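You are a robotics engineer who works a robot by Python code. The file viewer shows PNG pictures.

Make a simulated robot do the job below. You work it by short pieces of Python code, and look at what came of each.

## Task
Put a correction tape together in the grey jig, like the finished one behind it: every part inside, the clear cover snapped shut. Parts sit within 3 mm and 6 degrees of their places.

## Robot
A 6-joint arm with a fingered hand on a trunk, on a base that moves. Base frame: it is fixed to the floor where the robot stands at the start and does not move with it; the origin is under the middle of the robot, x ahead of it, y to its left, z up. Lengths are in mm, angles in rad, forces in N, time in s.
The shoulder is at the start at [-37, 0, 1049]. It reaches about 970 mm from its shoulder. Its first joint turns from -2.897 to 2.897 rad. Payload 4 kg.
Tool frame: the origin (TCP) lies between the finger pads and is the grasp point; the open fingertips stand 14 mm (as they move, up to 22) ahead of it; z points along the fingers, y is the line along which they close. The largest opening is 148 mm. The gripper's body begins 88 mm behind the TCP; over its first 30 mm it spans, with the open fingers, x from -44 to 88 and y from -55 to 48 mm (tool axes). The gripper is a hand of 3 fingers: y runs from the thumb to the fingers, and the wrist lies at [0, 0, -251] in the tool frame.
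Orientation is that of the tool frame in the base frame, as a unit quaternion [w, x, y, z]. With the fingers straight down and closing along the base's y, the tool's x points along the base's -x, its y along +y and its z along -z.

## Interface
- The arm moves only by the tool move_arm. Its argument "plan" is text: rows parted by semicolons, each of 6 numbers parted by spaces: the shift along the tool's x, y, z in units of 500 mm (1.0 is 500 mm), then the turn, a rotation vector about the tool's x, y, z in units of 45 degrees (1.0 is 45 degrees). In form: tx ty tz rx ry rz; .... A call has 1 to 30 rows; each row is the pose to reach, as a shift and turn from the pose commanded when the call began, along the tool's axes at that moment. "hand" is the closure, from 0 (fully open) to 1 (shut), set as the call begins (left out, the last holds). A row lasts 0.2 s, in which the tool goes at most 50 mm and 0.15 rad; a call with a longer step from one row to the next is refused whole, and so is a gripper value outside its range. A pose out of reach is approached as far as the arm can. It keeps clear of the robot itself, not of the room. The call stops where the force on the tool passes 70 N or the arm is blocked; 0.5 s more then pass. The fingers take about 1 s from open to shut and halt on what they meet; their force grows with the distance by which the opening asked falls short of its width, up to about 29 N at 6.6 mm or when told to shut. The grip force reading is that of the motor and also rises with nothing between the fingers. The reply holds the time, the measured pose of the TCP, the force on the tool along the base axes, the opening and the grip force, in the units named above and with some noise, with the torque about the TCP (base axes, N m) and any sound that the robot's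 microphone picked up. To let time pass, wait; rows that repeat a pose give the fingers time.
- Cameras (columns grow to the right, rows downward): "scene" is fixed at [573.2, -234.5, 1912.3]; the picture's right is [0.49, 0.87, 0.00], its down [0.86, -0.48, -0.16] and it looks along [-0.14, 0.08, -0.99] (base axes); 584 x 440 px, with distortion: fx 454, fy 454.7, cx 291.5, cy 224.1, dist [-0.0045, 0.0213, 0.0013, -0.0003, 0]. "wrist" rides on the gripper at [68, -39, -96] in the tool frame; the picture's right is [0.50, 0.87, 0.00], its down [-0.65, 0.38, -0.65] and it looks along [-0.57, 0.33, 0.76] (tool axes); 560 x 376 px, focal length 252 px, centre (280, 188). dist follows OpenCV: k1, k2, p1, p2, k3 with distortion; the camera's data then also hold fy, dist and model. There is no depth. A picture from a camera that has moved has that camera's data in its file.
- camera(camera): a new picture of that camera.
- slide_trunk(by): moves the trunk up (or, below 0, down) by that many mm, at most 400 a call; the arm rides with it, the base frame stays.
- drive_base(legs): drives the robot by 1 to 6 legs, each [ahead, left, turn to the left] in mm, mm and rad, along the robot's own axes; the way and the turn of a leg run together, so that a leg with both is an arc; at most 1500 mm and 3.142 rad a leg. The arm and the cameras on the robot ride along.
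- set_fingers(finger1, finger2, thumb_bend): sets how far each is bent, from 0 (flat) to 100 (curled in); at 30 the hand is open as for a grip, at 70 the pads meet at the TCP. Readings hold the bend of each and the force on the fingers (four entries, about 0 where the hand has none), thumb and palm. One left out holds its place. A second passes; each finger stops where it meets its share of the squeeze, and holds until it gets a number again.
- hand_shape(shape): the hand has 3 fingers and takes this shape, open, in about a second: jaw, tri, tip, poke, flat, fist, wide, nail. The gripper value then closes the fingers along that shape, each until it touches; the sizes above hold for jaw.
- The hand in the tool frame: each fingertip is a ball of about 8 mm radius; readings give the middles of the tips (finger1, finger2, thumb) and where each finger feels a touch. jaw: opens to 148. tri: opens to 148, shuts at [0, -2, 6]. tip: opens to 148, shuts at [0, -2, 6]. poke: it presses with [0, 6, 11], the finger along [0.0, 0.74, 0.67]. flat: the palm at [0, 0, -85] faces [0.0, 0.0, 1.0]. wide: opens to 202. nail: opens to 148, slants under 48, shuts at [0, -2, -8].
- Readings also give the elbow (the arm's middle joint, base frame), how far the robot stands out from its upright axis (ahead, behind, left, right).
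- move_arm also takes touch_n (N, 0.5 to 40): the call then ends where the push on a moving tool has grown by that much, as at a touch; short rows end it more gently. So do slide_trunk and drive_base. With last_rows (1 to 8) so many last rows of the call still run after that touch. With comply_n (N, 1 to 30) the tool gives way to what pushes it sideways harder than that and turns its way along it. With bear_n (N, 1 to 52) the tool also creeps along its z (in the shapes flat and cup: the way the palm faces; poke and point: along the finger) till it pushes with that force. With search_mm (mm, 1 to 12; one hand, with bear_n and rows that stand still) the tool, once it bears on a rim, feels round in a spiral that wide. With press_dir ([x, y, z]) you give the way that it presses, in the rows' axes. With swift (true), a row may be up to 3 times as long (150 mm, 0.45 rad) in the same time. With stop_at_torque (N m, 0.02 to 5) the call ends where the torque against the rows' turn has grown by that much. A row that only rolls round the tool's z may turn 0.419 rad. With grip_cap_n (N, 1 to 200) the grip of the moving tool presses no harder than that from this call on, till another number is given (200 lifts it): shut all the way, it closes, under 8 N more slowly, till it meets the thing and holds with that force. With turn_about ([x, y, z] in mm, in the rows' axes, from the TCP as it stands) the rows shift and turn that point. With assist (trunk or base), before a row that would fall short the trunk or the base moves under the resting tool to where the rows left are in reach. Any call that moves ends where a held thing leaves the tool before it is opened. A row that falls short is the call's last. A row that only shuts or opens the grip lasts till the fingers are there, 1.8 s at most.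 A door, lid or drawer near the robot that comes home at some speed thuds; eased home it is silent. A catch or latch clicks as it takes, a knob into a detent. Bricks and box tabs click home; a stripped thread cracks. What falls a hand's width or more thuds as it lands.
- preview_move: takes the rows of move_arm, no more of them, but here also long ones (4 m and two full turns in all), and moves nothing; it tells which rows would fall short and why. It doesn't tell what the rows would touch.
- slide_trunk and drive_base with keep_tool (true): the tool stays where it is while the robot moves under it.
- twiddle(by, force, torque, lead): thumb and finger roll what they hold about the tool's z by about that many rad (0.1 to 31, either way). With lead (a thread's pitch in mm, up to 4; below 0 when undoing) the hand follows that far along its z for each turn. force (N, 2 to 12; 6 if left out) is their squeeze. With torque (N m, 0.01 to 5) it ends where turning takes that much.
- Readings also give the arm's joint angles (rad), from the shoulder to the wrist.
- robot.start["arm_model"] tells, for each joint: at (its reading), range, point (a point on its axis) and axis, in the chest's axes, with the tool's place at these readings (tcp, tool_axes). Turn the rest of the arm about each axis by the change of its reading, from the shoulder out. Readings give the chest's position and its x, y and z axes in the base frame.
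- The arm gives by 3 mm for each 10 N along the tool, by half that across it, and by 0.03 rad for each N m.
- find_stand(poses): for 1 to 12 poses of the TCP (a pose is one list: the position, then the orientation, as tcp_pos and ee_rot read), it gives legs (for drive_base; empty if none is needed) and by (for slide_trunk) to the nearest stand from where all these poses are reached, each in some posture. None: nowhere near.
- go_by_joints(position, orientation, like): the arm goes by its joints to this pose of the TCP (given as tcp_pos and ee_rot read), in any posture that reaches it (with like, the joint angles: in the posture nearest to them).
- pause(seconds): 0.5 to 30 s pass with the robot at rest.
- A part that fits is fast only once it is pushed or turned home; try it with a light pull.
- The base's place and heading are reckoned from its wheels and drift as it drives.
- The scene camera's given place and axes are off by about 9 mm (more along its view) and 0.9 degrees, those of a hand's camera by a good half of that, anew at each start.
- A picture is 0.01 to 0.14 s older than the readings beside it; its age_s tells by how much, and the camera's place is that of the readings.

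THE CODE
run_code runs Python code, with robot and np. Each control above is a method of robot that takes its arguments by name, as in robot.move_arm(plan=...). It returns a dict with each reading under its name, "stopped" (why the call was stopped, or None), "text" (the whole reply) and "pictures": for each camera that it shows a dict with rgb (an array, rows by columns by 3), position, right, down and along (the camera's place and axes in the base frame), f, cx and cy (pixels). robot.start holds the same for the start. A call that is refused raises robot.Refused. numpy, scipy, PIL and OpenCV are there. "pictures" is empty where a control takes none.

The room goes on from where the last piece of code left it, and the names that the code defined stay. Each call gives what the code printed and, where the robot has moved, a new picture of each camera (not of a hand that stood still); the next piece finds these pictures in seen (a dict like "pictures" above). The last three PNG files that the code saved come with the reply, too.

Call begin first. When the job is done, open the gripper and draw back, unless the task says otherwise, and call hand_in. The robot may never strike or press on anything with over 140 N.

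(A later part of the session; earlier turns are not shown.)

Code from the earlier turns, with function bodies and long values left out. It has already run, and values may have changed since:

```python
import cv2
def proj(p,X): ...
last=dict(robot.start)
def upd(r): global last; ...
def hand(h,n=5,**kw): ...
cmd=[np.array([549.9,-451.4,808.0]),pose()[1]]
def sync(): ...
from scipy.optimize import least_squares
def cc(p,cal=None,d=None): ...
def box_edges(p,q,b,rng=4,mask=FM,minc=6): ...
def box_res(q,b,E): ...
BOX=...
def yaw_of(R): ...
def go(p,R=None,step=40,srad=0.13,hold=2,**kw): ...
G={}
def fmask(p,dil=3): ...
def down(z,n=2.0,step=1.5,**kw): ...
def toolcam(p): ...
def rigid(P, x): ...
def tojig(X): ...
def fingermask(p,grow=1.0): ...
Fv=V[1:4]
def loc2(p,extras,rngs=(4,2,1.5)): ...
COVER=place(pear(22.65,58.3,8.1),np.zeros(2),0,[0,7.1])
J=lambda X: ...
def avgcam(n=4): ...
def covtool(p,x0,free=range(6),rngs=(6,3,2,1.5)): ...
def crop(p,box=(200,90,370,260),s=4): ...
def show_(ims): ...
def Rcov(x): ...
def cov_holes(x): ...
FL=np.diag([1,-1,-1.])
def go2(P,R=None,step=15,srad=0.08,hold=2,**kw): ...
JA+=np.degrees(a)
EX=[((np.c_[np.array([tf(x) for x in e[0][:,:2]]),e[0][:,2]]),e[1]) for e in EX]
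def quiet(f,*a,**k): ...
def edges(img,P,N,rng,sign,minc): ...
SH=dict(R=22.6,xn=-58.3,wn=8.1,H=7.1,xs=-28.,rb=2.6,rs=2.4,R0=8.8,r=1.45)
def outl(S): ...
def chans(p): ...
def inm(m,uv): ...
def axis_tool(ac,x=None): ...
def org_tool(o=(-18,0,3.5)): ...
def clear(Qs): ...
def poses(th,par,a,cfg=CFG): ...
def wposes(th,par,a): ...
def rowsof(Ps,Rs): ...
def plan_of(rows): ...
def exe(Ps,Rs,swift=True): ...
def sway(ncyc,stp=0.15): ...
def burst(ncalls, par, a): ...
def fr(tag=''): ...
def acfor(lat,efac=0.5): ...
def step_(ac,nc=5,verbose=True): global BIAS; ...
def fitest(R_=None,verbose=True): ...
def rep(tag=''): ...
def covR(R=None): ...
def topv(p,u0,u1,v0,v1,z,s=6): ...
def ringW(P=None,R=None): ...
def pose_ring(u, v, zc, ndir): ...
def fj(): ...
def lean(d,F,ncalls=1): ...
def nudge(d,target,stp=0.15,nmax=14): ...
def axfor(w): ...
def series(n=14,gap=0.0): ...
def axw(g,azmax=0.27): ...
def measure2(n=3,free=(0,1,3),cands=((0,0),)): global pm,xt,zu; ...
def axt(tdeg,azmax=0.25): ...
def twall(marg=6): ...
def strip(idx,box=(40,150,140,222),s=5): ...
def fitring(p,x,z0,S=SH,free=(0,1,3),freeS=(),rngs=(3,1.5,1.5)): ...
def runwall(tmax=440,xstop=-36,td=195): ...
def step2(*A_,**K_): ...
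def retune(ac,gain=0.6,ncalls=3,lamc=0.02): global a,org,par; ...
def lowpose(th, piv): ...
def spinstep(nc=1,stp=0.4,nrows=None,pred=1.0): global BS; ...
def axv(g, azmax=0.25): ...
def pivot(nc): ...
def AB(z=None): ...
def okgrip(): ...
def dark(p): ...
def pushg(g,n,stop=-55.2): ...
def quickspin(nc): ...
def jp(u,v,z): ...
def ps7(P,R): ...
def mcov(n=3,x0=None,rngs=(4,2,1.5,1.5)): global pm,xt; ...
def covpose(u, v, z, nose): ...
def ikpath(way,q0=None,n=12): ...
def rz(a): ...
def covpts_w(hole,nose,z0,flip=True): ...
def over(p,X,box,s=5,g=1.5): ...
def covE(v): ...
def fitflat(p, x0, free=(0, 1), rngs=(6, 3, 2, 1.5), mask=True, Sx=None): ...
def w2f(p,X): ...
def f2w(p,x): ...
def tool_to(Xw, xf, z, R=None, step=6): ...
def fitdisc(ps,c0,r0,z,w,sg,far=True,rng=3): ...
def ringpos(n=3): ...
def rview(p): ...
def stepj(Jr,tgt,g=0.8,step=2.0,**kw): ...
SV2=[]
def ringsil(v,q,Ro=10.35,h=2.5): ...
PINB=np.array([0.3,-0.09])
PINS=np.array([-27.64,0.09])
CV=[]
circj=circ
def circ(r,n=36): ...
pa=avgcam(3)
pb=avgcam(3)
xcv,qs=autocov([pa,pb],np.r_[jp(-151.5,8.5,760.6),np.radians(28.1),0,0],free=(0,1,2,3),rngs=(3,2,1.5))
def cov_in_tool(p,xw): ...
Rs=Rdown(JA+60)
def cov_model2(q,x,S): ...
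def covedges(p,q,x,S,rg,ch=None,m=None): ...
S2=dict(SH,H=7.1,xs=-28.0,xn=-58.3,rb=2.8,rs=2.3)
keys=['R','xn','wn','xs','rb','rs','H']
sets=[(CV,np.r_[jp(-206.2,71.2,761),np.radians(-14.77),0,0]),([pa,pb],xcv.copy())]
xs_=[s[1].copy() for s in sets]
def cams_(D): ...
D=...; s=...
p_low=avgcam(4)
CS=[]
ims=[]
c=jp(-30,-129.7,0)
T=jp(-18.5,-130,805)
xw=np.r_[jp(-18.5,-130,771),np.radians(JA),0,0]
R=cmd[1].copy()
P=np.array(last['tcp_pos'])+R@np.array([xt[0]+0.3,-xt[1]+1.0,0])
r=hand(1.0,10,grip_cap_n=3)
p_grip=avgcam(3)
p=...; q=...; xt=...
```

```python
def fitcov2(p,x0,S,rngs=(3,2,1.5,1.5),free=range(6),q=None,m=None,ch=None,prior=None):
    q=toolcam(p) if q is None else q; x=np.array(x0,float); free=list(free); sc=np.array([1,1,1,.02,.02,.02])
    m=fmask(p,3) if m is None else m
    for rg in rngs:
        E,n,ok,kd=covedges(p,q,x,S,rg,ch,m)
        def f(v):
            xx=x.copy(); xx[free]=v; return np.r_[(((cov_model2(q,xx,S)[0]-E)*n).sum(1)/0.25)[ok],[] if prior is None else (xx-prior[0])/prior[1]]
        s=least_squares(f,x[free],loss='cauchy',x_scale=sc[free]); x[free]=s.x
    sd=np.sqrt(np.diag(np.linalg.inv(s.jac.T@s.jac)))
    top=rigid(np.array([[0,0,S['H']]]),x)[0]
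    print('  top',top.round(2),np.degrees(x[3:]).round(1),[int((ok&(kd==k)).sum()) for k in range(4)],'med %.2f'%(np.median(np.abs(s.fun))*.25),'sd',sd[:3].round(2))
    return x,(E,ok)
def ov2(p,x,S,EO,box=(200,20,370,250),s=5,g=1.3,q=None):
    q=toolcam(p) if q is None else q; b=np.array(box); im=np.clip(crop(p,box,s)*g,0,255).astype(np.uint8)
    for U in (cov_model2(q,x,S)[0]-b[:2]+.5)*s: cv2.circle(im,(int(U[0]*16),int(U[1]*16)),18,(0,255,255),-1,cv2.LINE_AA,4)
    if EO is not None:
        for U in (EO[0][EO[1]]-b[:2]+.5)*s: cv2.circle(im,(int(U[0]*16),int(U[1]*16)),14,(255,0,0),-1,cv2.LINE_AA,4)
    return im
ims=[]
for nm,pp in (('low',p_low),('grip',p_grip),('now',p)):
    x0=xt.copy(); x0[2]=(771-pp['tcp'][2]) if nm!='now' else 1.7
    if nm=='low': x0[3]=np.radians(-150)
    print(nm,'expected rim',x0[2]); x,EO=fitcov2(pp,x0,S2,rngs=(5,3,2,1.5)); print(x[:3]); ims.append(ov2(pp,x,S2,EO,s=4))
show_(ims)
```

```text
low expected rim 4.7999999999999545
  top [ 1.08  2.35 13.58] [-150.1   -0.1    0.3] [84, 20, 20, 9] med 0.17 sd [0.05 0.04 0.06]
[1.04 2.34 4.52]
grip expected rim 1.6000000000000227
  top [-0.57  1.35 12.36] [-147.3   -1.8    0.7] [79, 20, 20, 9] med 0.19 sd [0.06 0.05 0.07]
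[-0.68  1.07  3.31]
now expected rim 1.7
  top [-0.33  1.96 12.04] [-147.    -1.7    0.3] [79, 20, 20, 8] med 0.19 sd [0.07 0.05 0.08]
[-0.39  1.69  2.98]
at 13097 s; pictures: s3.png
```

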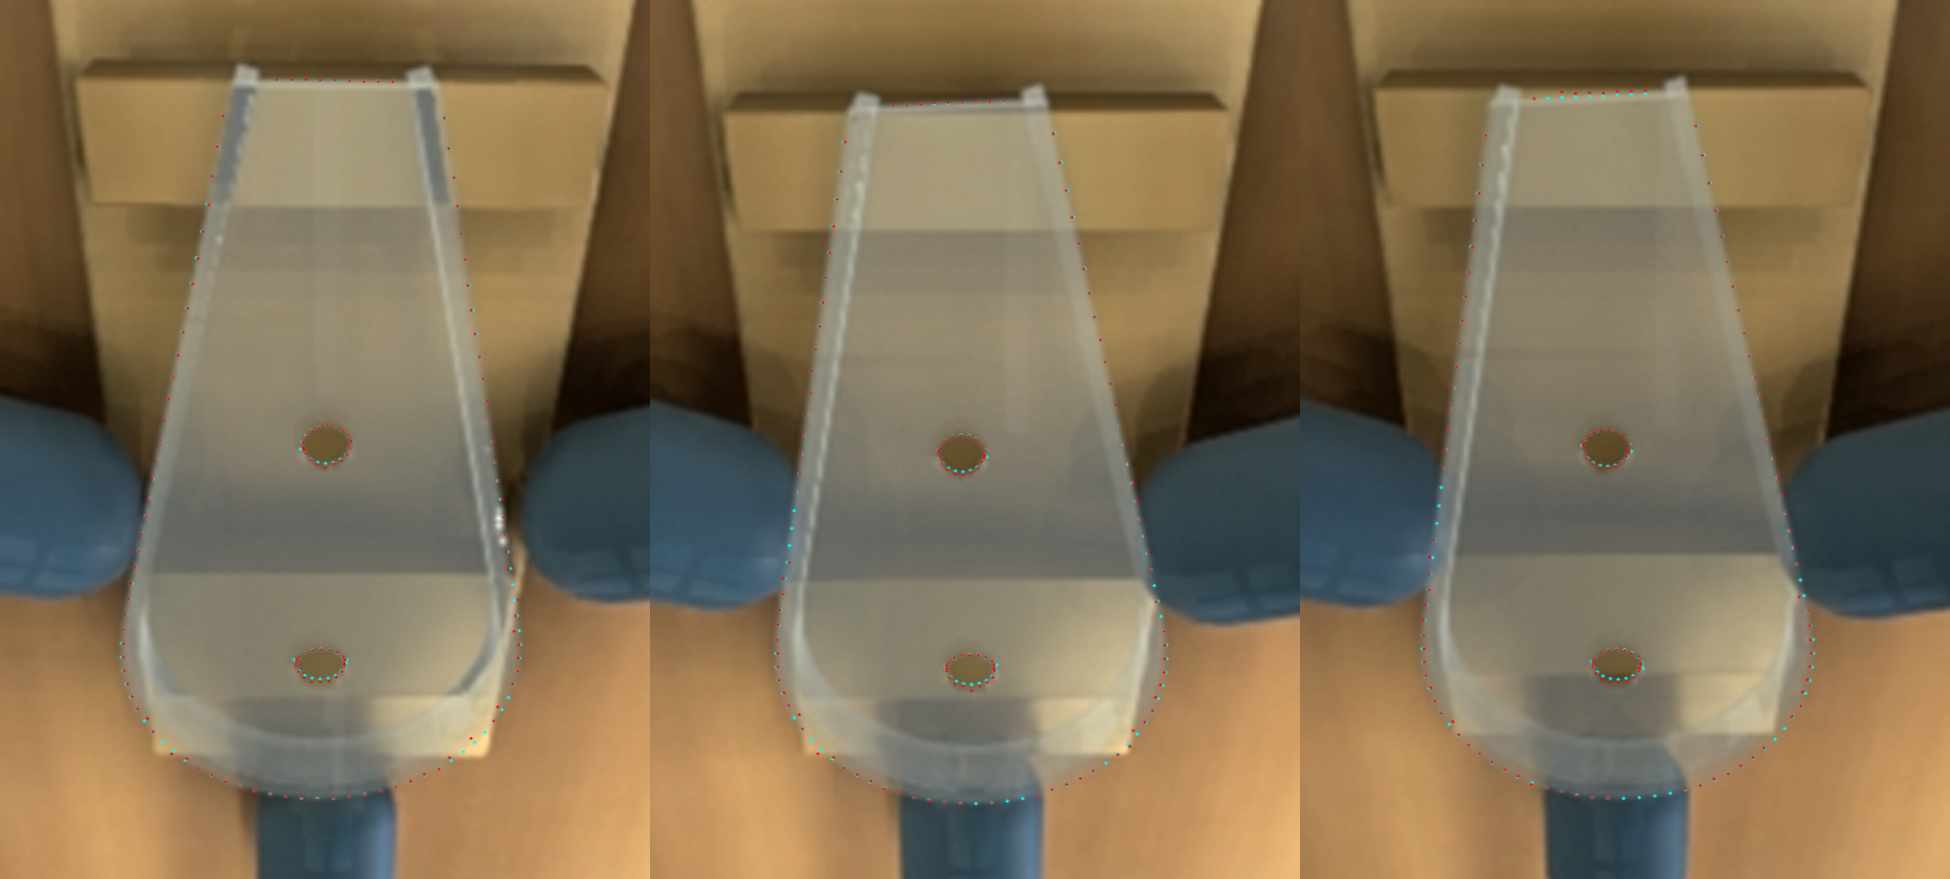

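```python
print({k:(len(v) if hasattr(v,'__len__') else v) for k,v in G.items()})
c=jp(-15,-220,775); out=[]
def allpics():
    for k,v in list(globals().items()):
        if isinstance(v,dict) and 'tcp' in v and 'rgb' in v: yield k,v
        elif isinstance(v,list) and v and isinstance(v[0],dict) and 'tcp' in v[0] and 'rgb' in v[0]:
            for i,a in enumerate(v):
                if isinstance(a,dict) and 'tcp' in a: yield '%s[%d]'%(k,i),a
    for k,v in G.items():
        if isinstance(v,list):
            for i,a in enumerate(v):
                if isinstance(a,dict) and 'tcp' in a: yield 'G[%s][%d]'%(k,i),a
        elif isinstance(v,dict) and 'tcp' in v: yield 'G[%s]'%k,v
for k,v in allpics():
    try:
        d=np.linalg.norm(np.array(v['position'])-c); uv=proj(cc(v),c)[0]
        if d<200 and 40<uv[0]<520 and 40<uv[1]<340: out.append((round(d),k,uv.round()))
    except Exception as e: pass
print(sorted(out,key=lambda a:a[0])[:30])
```

```text
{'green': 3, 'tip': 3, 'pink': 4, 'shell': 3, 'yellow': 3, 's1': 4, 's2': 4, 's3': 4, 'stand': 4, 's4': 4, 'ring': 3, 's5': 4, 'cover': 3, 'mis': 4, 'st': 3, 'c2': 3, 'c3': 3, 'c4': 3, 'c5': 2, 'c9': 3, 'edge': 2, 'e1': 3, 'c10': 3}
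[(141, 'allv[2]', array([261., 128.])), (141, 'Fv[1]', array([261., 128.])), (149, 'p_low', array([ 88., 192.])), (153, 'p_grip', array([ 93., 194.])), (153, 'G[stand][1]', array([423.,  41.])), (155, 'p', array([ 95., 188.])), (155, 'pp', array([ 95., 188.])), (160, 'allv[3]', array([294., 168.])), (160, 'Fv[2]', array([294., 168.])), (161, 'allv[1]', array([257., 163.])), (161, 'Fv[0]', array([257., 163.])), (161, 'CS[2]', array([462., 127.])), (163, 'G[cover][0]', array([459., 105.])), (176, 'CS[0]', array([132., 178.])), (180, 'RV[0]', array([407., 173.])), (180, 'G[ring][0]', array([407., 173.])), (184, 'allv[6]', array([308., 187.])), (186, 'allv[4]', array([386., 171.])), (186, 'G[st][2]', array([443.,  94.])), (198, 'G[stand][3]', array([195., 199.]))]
at 13097 s; pictures: none, as the robot has not moved
```

```python
ims=[]
for v in Fv:
    uv=proj(cc(v),c)[0]; b=(int(uv[0]-85),max(0,int(uv[1]-70)),int(uv[0]+85),max(0,int(uv[1]-70))+140); ims.append(np.clip(crop(v,b,5)*1.2,0,255).astype(np.uint8)); print(J(v['position']))
show_(ims[:2]); show_(ims[2:]+[np.clip(crop(p_low,(0,70,170,210),5)*1.3,0,255).astype(np.uint8)])
show_([topv(cc(v),-90,30,-260,-180,777,5) for v in Fv])
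```

```text
[  73.9 -187.8  905.5]
[ -23.7 -154.2  899.7]
[  59.2 -279.9  902.9]
at 13097 s; pictures: s4.png, s5.png, s6.png
```

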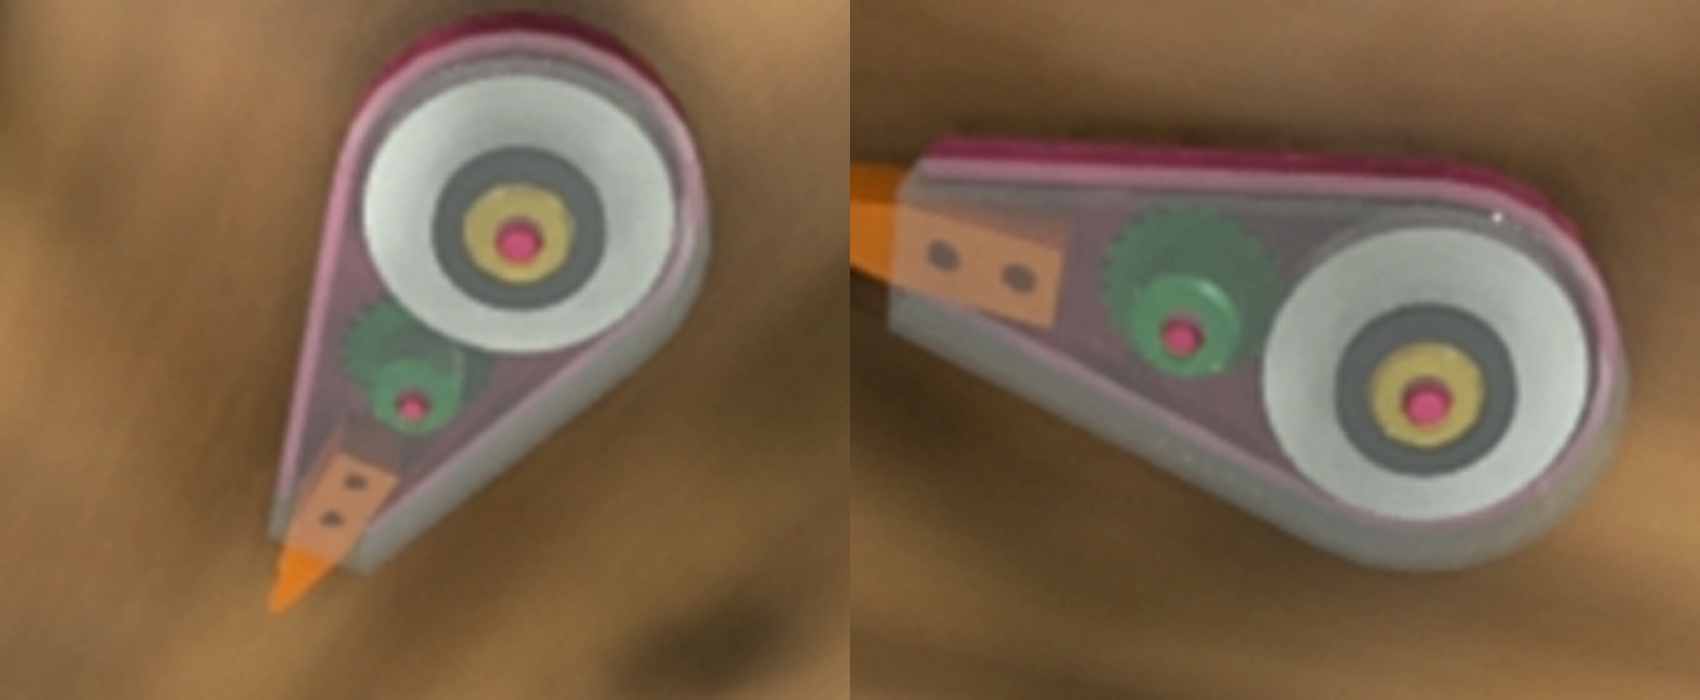

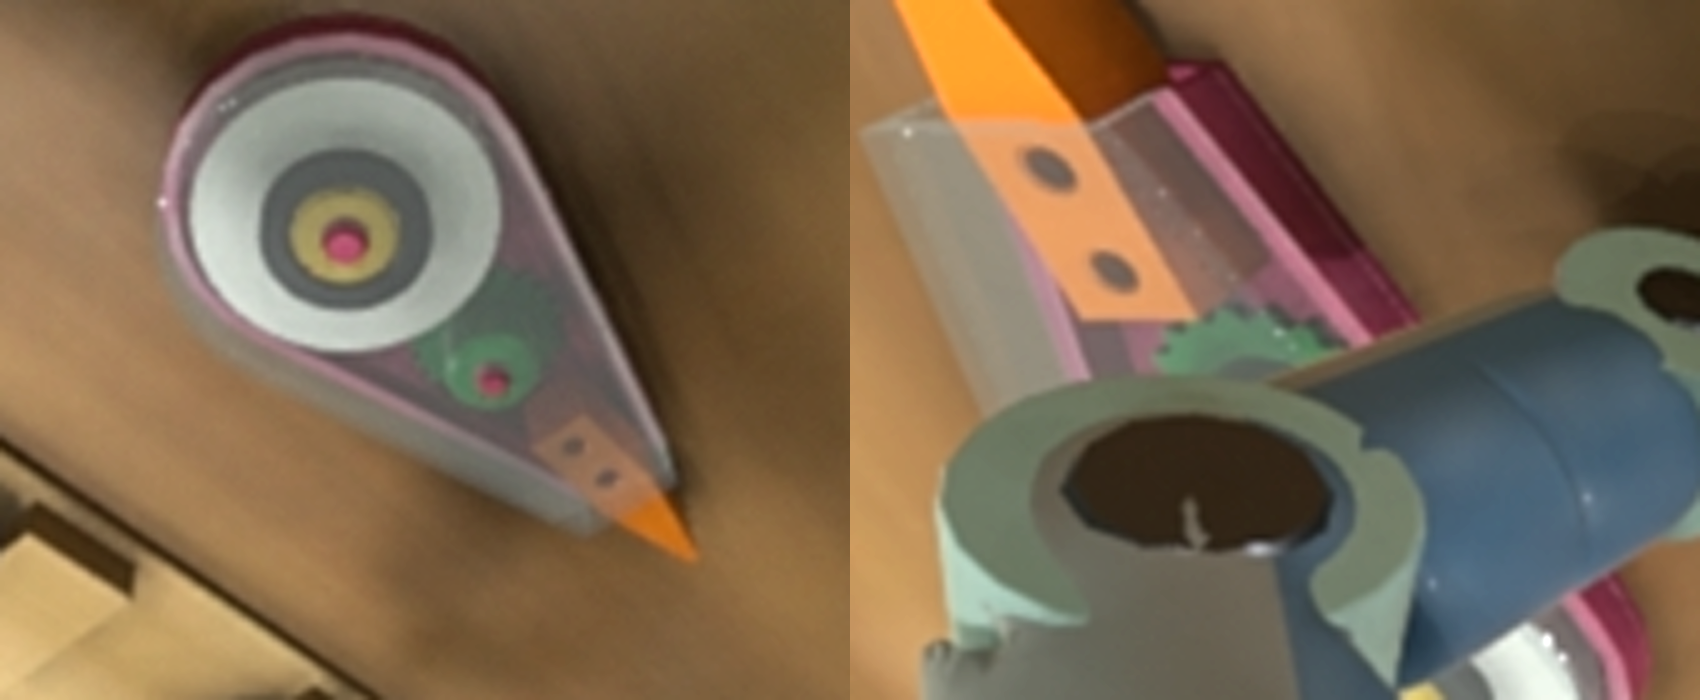

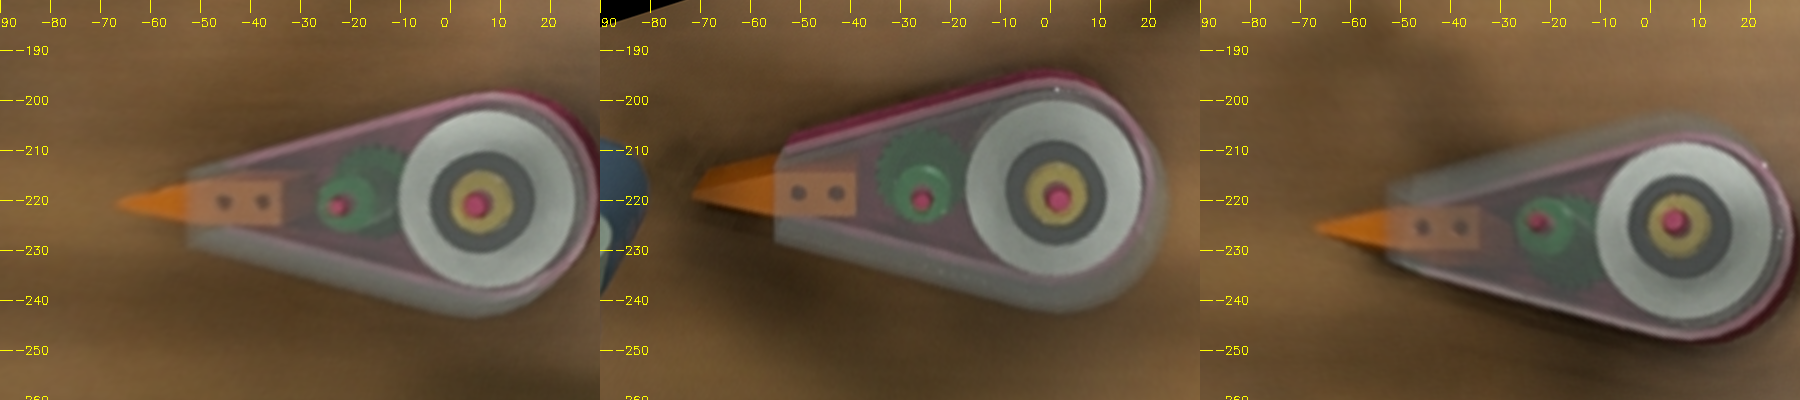

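```python
def far_outline(q,x,S,z,side='far'):
    P,N=outl(S); P=P[:-9]; N=N[:-9]; Rc=Rcov(x); C=Rc.T@(np.array(q['position'])-x[:3]); dd=C[:2]-P; cs=(dd*N).sum(1)/np.linalg.norm(dd,axis=1)
    P3=np.c_[P,np.full(len(P),z)]; N3=np.c_[N,np.zeros(len(N))]; T3=np.c_[-N[:,1],N[:,0],np.zeros(len(N))]
    uv=proj(q,rigid(P3,x)); t=proj(q,rigid(P3+0.05*T3,x))-uv; n=np.c_[t[:,1],-t[:,0]]; n/=np.linalg.norm(n,axis=1)[:,None]
    n*=np.sign((n*(proj(q,rigid(P3+0.05*N3,x))-uv)).sum(1))[:,None]
    return uv,n,(cs<-0.25 if side=='far' else cs>0.5)
def disc_far(q,x,r,z,cx=0):
    n2=circ(1,48); C=Rcov(x).T@(np.array(q['position'])-x[:3]); P3=np.c_[n2*r+[cx,0],np.full(48,z)]
    uv=proj(q,rigid(P3,x)); n=proj(q,rigid(np.c_[n2*(r+.1)+[cx,0],np.full(48,z)],x))-uv; n/=np.linalg.norm(n,axis=1)[:,None]
    return uv,n
def feats(q,x,v):
    # x[2]=spool top; v: r spool, cover top dz, rim dz, pin dz, r pin, R
    S=dict(S2,R=v[5])
    return [disc_far(q,x,v[0],0)+(None,),far_outline(q,x,S,v[1]),far_outline(q,x,S,v[2],'near'),disc_far(q,x,v[4],v[3])+(None,)]
def fitfin(ps,x,v,use=(0,1,2,3),dsd=2.0,rngs=(4,2,1.5)):
    x=np.array(x,float); v=np.array(v,float); D=np.zeros((len(ps),3)); base=[cc(p) for p in ps]
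    cams=lambda D:[dict(q,position=q['position']+d) for q,d in zip(base,D)]
    for it,rg in enumerate(rngs):
        EE=[]
        for p,q in zip(ps,cams(D)):
            a=p.get('rgbf',p['rgb'].astype(np.float32)); chs=[-a[...,1]/60,-a[...,2]/30,-a[...,1]/40,-(a[...,0]-a[...,1])/60]; o=[]
            for k,(uv,n,sel) in enumerate(feats(q,x,v)):
                E,ok=edges(chs[k],uv,n,rg,1,0.05); ok=ok&(True if sel is None else sel)&(k in use)&(it>0 or k==0 or rg<4)&~inm(fmask(p,3),uv); o.append((E,n,ok))
            EE.append(o)
        def f(y):
            xx=np.r_[y[:4],0,0]; o=[((uv-E)*n).sum(1)[ok]/0.25 for q,ee in zip(cams(y[10:].reshape(-1,3)),EE) for (uv,_,_),(E,n,ok) in zip(feats(q,xx,y[4:10]),ee)]
            return np.concatenate(o+[y[10:]/dsd,(y[4:10]-v)/np.array([1,3,3,3,1,.05]),[(y[3]-x[3])/0.05]])
        s=least_squares(f,np.r_[x[:4],v,D.ravel()],loss='soft_l1',x_scale='jac'); x[:4]=s.x[:4]; v=s.x[4:10]; D=s.x[10:].reshape(-1,3)
    print(J(x[:3]),round(np.degrees(x[3])-JA,2),'rspool,top,rim,pin,rpin,R',v.round(2),[[int(e[2].sum()) for e in ee] for ee in EE],D.round(1).tolist(),'med %.2f'%(np.median(np.abs(s.fun))*.25))
    ims=[]
    for p,q in zip(ps,cams(D)):
        u0=proj(q,rigid(np.array([[-17,0,0.]]),x))[0]; b=np.array((int(u0[0]-80),max(0,int(u0[1]-70)),int(u0[0]+80),max(0,int(u0[1]-70))+140)); im=np.clip(crop(p,b,4)*1.2,0,255).astype(np.uint8)
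        for uv,n,sel in feats(q,x,v):
            for U in ((uv if sel is None else uv[sel])[::2]-b[:2]+.5)*4: cv2.circle(im,(int(U[0]*16),int(U[1]*16)),14,(0,255,255),-1,cv2.LINE_AA,4)
        ims.append(im)
    show_(ims); return x,v
xF,vF=fitfin(Fv,np.r_[jp(3.5,-221.5,771.5),np.radians(JA),0,0],[17.8,5,-3,4.5,2.6,22.55],rngs=(8,5,3,2,1.5))
xJ,vJ=fitfin(SV2,np.r_[jp(.3,-.1,781.2),np.radians(JA),0,0],[17.8,5,-3,4.5,2.6,22.55],use=(0,3),dsd=0.2,rngs=(3,2,1.5))
```

```text
[   2.6 -222.3  767.3] 0.4 rspool,top,rim,pin,rpin,R [18.94  6.04 -4.08  4.8   2.39 22.45] [[48, 33, 18, 48], [48, 49, 32, 48], [48, 35, 17, 48]] [[-0.1, 0.0, -0.2], [-0.2, -0.1, -0.1], [0.3, 0.1, 0.3]] med 0.09
[  0.1  -0.2 781.2] -0.02 rspool,top,rim,pin,rpin,R [18.79  5.   -3.    4.13  2.52 22.55] [[48, 0, 0, 48], [48, 0, 0, 48], [48, 0, 0, 39]] [[0.0, -0.0, 0.0], [-0.0, 0.0, 0.1], [-0.0, 0.0, -0.1]] med 0.21
at 13097 s; pictures: s0.png, s1.png
```

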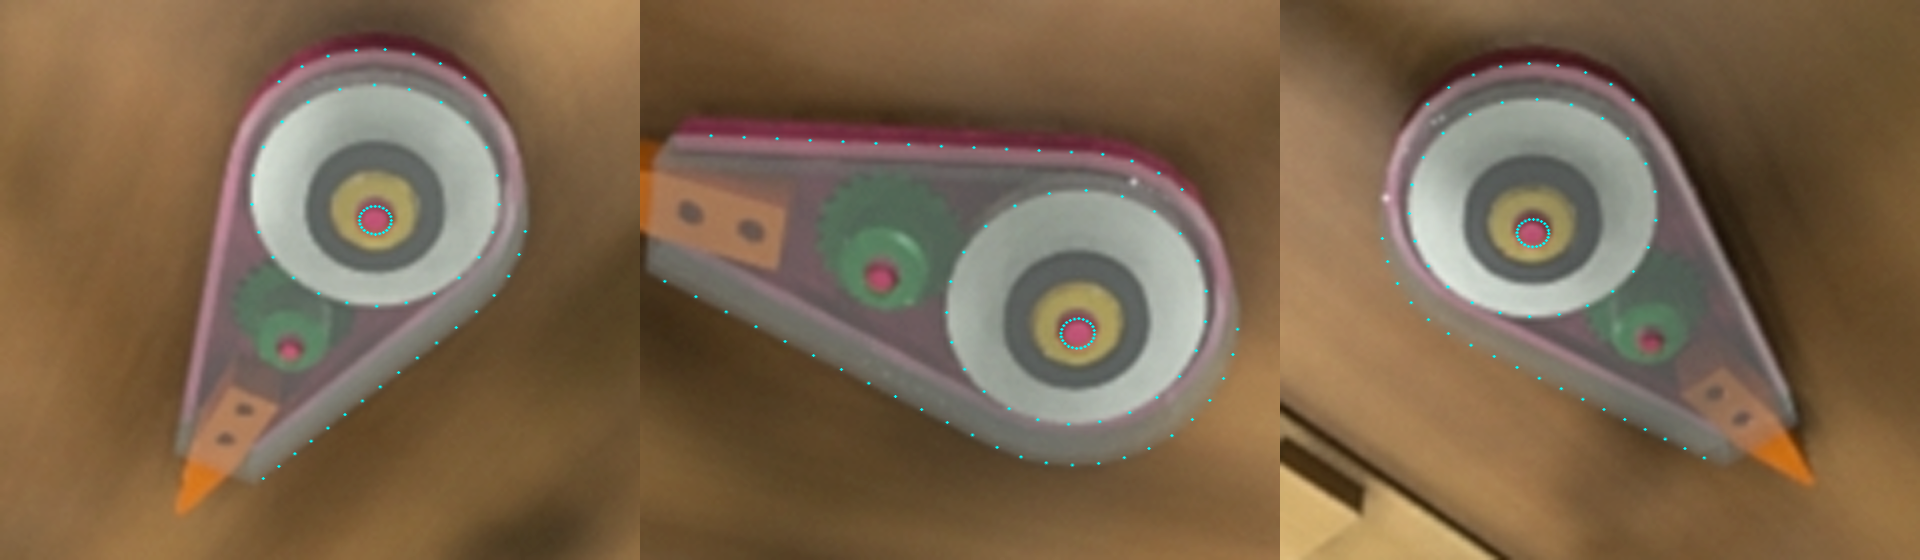

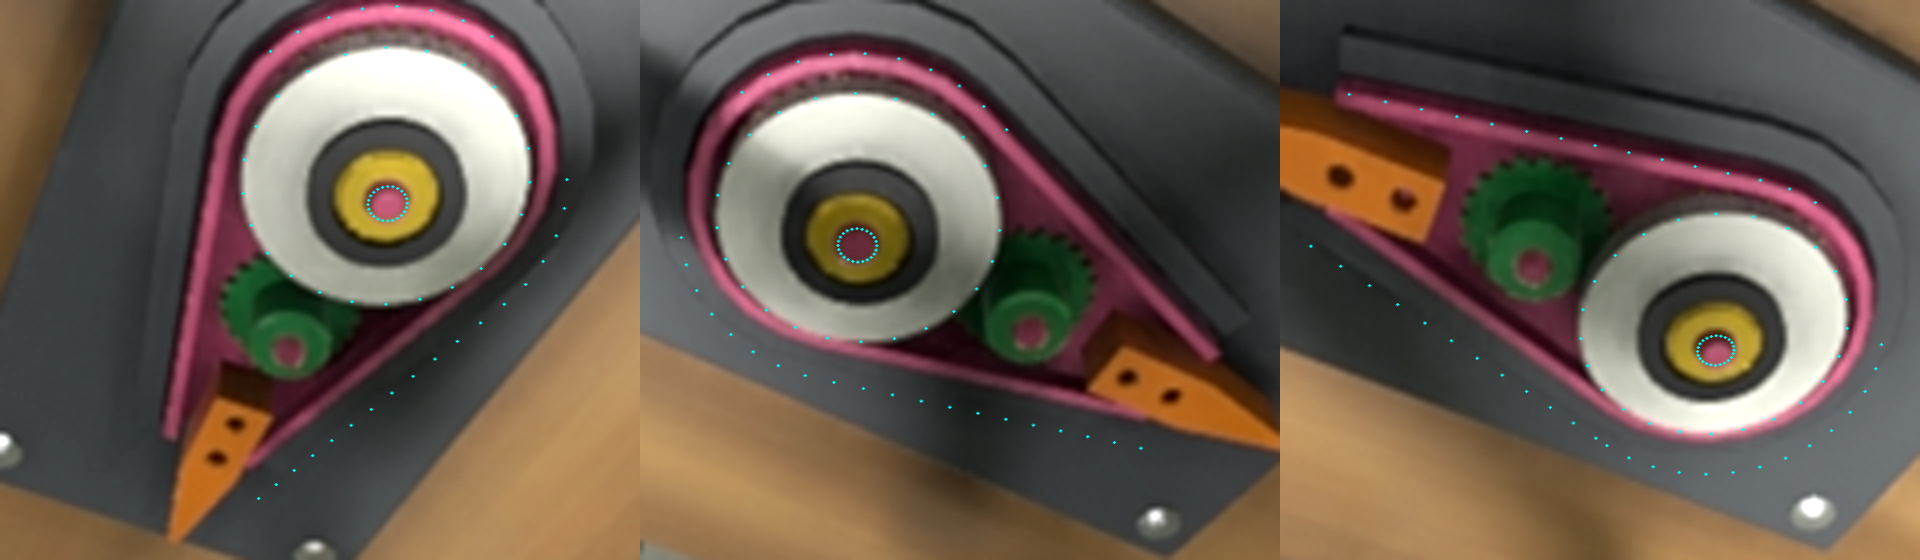

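```python
xh=x.copy(); print(xh)
AX=JA-0.2; HC=S2['H']; ZSEAT=786.7
def tool_for(xh,top_uv,ztop,ax=None):
    Rw=rz(AX if ax is None else ax); Rt=Rw@(FL@Rcov(xh)).T@np.eye(3)
    # cover->tool rotation is FL@Rcov (cover z up, tool z down)
    top=FL@rigid(np.array([[0,0,HC]]),xh)[0]
    return jp(*top_uv,ztop)-Rt@top,Rt
Pt,Rt=tool_for(xh,PINB,ZSEAT+22); print(Pt,yaw_of(Rt),Rt[:,2],np.linalg.det(Rt))
upd(robot.pause(seconds=0.5)); sync()
go2(cmd[0]+[0,0,10],step=2,hold=0); go2([cmd[0][0],cmd[0][1],Pt[2]+3],step=4,hold=0)
go2(Pt+[0,0,3],Rt,step=8,srad=0.03,hold=0); go2(Pt,Rt,step=1,hold=3); print(last['finger forces'],last['joint angles'])
def covstate(n=3,show=True,ex=True):
    global xh,pm
    pm=avgcam(n); q=quiet(loc2,pm,EX if ex else [])
    xh,EO=fitcov2(pm,xh,S2,rngs=(3,2,1.5,1.5),prior=(xh,np.array([1,1,.5,.03,.02,.02])))
    A=np.array([tojig(f2w(pm,a))+[0,0,BOX[5]] for a in rigid(np.array([[0,0,HC],[-28,0,HC],[-58,0,HC],[0,22.5,HC],[0,-22.5,HC],[22.5,0,HC]]),xh)])
    print('  big err',(A[0,:2]-PINB).round(2),'small err',(A[1,:2]-PINS).round(2),'ztop hole/nose/l/r/back',A[[0,2,3,4,5],2].round(2),'F',fj(),'d',pm['d'][:3].round(1),last['finger forces'])
    if show: show_([ov2(pm,xh,S2,EO,s=5,g=1.5),np.clip(crop(pm,(200,20,370,250),5)*1.5,0,255).astype(np.uint8)])
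    return A
A=covstate()
```

```text
[-0.39  1.69  2.98 -2.57 -0.03  0.01]
[ 330.79 -385.36  796.61] 129.62562477143362 [ 0.01 -0.03 -1.  ] 1.0000000000000004
[2.5, 1.5, 0.0, 0.0, 1.9, 0.0] [0.264, -0.129, 0.0, 2.349, 0.082, 0.674, -2.88]
  top [-0.37  2.1  12.67] [-147.1   -2.8   -0.3] [79, 20, 19, 9] med 0.16 sd [0.06 0.06 0.07]
  big err [ 0.69 -1.59] small err [ 0.63 -1.78] ztop hole/nose/l/r/back [808.92 808.44 810.66 807.17 809.1 ] F [ 0.12 -0.41 -0.38] d [ 6.9 -1.1 -0.1] [2.3, 1.4, 0.0, 0.0, 2.0, 0.0]
at 13106 s; pictures: scene, wrist, s2.png
```

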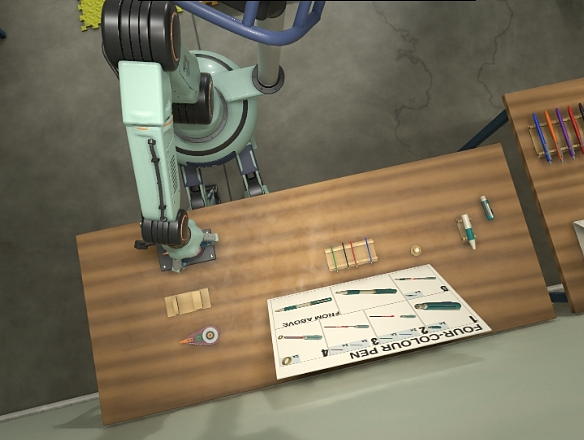

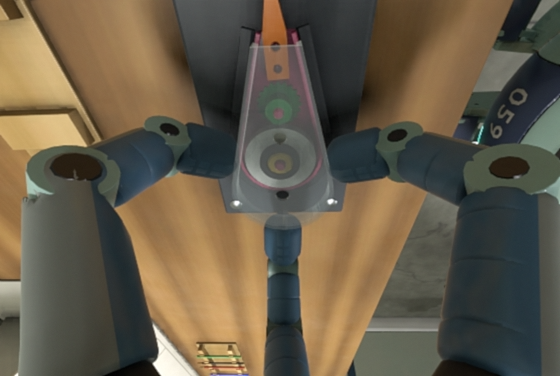

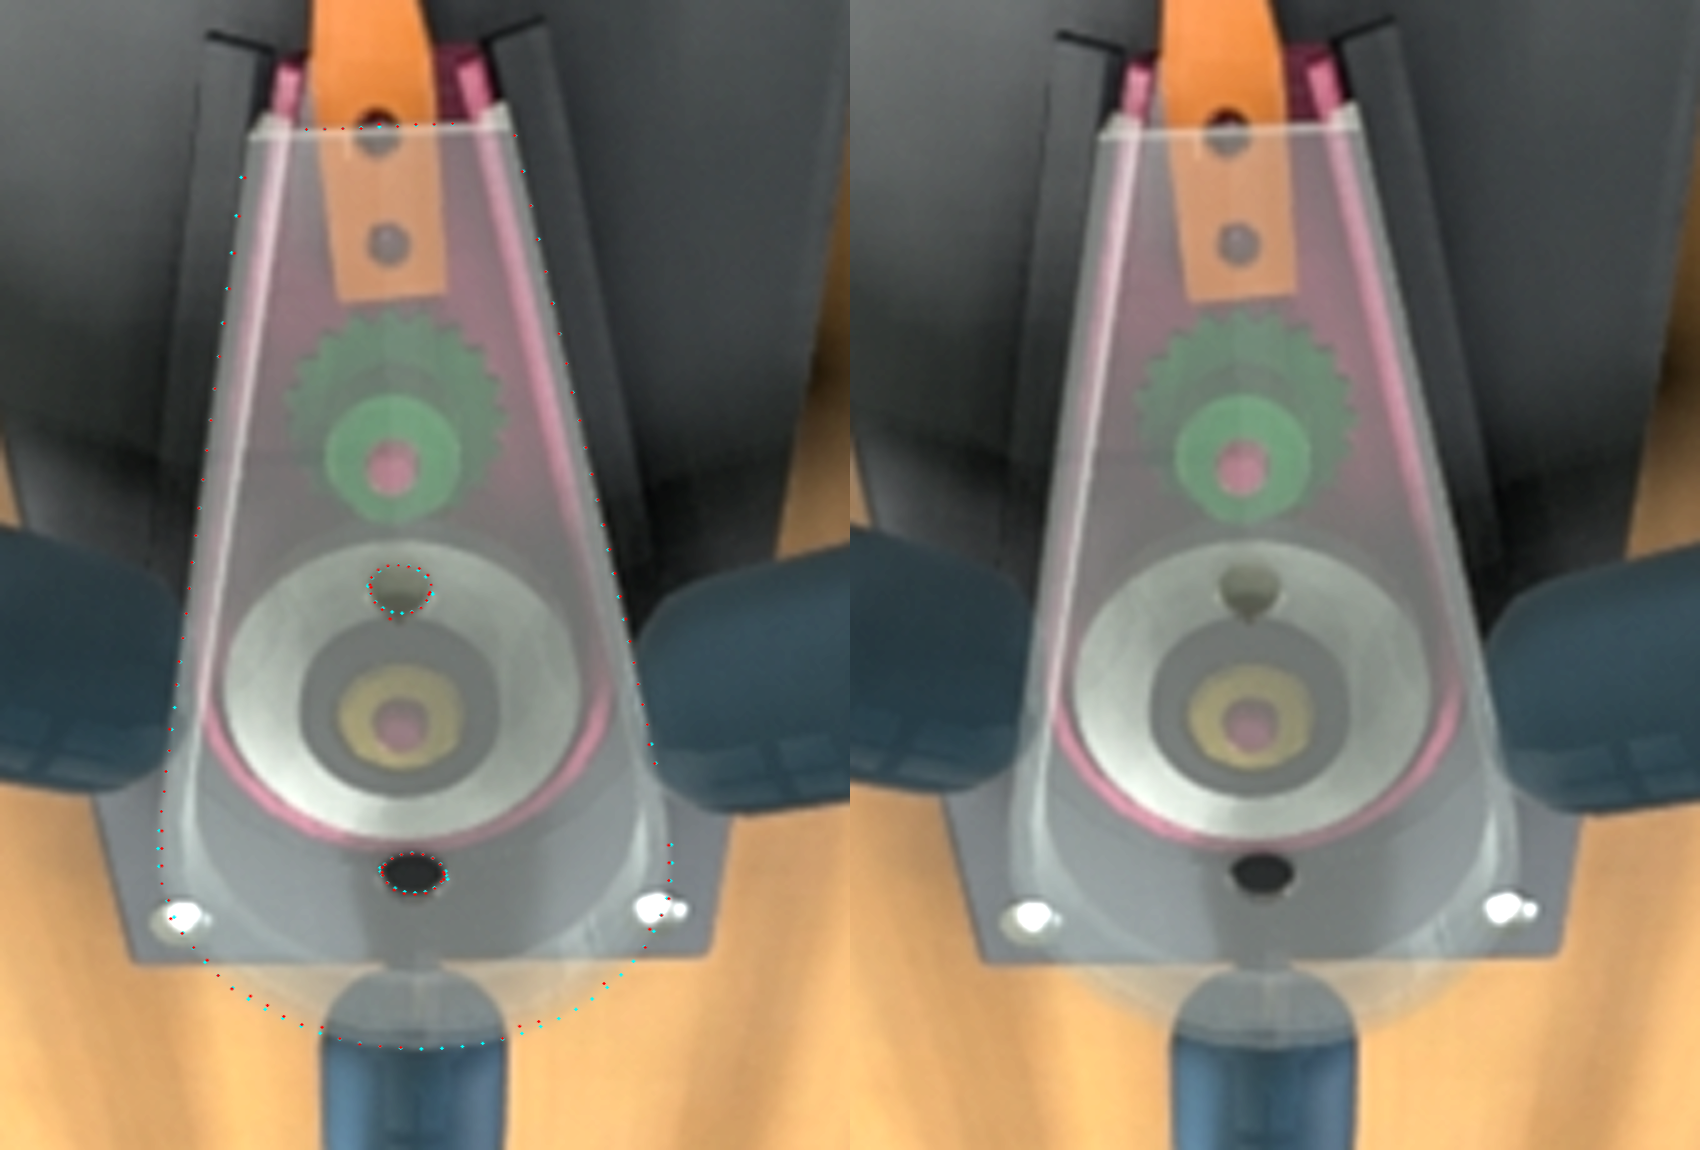

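```python
print(pm['d'],np.degrees(pm['d'][3:]))
def jigpts():
    o=[]
    for a,b in (((-90,40),(50,40)),((50,40),(50,-40)),((50,-40),(-90,-40))):
        for t in np.linspace(0,1,25): o.append(jp(a[0]+(b[0]-a[0])*t,a[1]+(b[1]-a[1])*t,770.1))
    return np.vstack([o,circj((.1,-.2),18.8,781.2),circj(PINB,2.6,785.7,12),circj(PINS,2.1,785.7,12)])
b=np.array((160,0,400,240))
show_([over(cc(pm,None,np.zeros(6)),jigpts(),b,4,1.4),over(cc(pm),jigpts(),b,4,1.4)])
```

```text
[ 6.94 -1.08 -0.13  0.02  0.06 -0.  ] [ 0.96  3.21 -0.03]
at 13106 s; pictures: s3.png
```

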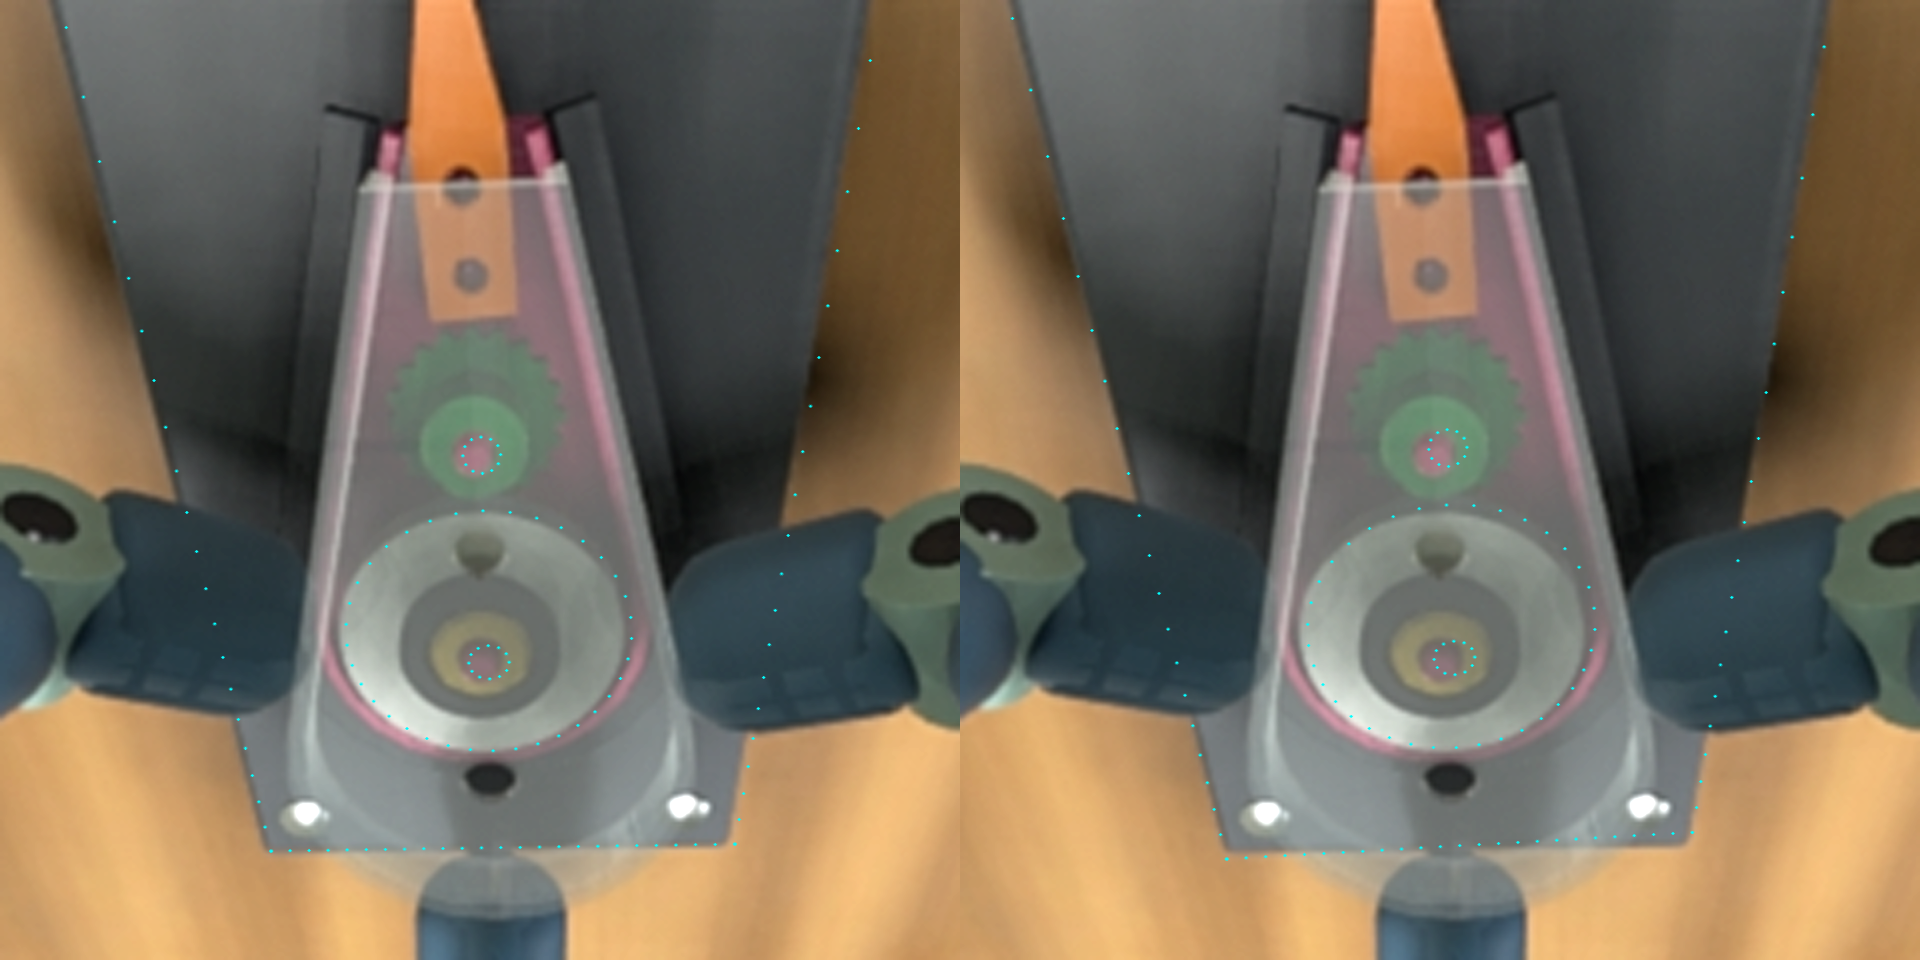

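```python
def loc3(p,rngs=(4,2,1.5),pins=True,verb=False):
    d=np.zeros(6); m=fingermask(p)|fmask(p,3); a=p['rgbf']
    F=[((0.1,-0.2),18.8,781.2,-a[...,1]/40,48)]
    if pins: F+=[(PINB,2.6,785.7,(a[...,1]-a[...,2])/25,16),(PINS,2.15,785.7,(a[...,1]-a[...,0])/40,16)]
    for rg in rngs:
        q=cc(p,None,d); E=box_edges(p,q,BOX,rg,m,4); E2=[]
        for k,(c_,r_,z_,ch,n_) in enumerate(F):
            X=circj(c_,r_,z_,n_); uv=proj(q,X); n=proj(q,circj(c_,r_+.1,z_,n_))-uv; n/=np.linalg.norm(n,axis=1)[:,None]
            e,ok=edges(ch,uv,n,min(rg,3),1,0.06)
            if k: ok&=n[:,1]>-0.3
            E2.append((X,e,n,ok))
        def f(d,rob=True):
            q=cc(p,None,d); r=np.concatenate([box_res(q,BOX,E)/0.3]+[((proj(q,X)-e)*n).sum(1)[ok]/0.25 for X,e,n,ok in E2])
            r=np.sign(r)*np.sqrt(2*(np.sqrt(1+r*r)-1))
            return np.r_[r,d[:3]/0.7,d[3:]/np.array([.0005,.0005,.002])]
        s=least_squares(f,d,x_scale=[1,1,1,.01,.01,.01]); d=s.x
    p['d']=d
    if verb: print('  loc3',d[:3].round(2),np.degrees(d[3:]).round(2),[len(e[2]) for e in E],[int(e[3].sum()) for e in E2],'med %.2f'%(np.median(np.abs(s.fun))*.3))
    return cc(p)
def covstate(n=3,show=True,new=True,pins=True):
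    global xh,pm
    if new: pm=avgcam(n)
    q=loc3(pm,pins=pins)
    xh,EO=fitcov2(pm,xh,S2,rngs=(3,2,1.5,1.5),prior=(xh,np.array([1,1,.5,.03,.02,.02])))
    A=np.array([tojig(f2w(pm,a))+[0,0,BOX[5]] for a in rigid(np.array([[0,0,HC],[-28,0,HC],[-58,0,HC],[0,22.5,HC],[0,-22.5,HC],[22.5,0,HC]]),xh)])
    print('  big err',(A[0,:2]-PINB).round(2),'small err',(A[1,:2]-PINS).round(2),'ztop hole/nose/l/r/back',A[[0,2,3,4,5],2].round(2),'F',fj(),'d',pm['d'][:3].round(1),last['finger forces'])
    if show: show_([ov2(pm,xh,S2,EO,s=4,g=1.5),over(q,jigpts(),np.array((200,20,370,250)),4,1.5)])
    return A
loc3(pm,verb=True); A=covstate(new=False)
for k in range(3): A=covstate(show=False)
```

```text
loc3 [-0.9   0.18 -0.4 ] [0.   0.02 0.01] [49, 32, 50] [48, 10, 9] med 0.18
  top [-0.37  2.1  12.67] [-147.1   -2.9   -0.3] [79, 20, 19, 9] med 0.15 sd [0.06 0.06 0.07]
  big err [-0.37  1.44] small err [-0.43  1.22] ztop hole/nose/l/r/back [808.98 808.46 809.44 808.51 809.18] F [ 0.12 -0.41 -0.38] d [-0.9  0.2 -0.4] [2.3, 1.4, 0.0, 0.0, 2.0, 0.0]
  top [-0.37  2.09 12.64] [-147.1   -2.8   -0.3] [79, 20, 19, 9] med 0.17 sd [0.06 0.06 0.07]
  big err [-0.38  1.46] small err [-0.43  1.23] ztop hole/nose/l/r/back [808.95 808.47 809.39 808.51 809.13] F [-0.28  0.2   0.03] d [-0.9  0.2 -0.4] [2.3, 1.4, 0.0, 0.1, 2.0, 0.1]
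  top [-0.37  2.09 12.65] [-147.1   -2.8   -0.3] [79, 20, 19, 9] med 0.16 sd [0.06 0.06 0.08]
  big err [-0.38  1.45] small err [-0.44  1.23] ztop hole/nose/l/r/back [808.95 808.48 809.38 808.52 809.13] F [-0.   -0.36 -0.15] d [-0.9  0.2 -0.4] [2.3, 1.4, 0.0, 0.0, 2.0, 0.1]
  top [-0.36  2.1  12.66] [-147.1   -2.7   -0.3] [80, 20, 19, 9] med 0.17 sd [0.06 0.06 0.08]
  big err [-0.39  1.45] small err [-0.45  1.23] ztop hole/nose/l/r/back [808.95 808.51 809.38 808.52 809.12] F [ 0.13 -0.18  0.59] d [-0.9  0.2 -0.4] [2.4, 1.4, 0.0, 0.1, 2.1, 0.0]
at 13108 s; pictures: scene, wrist, s4.png
```

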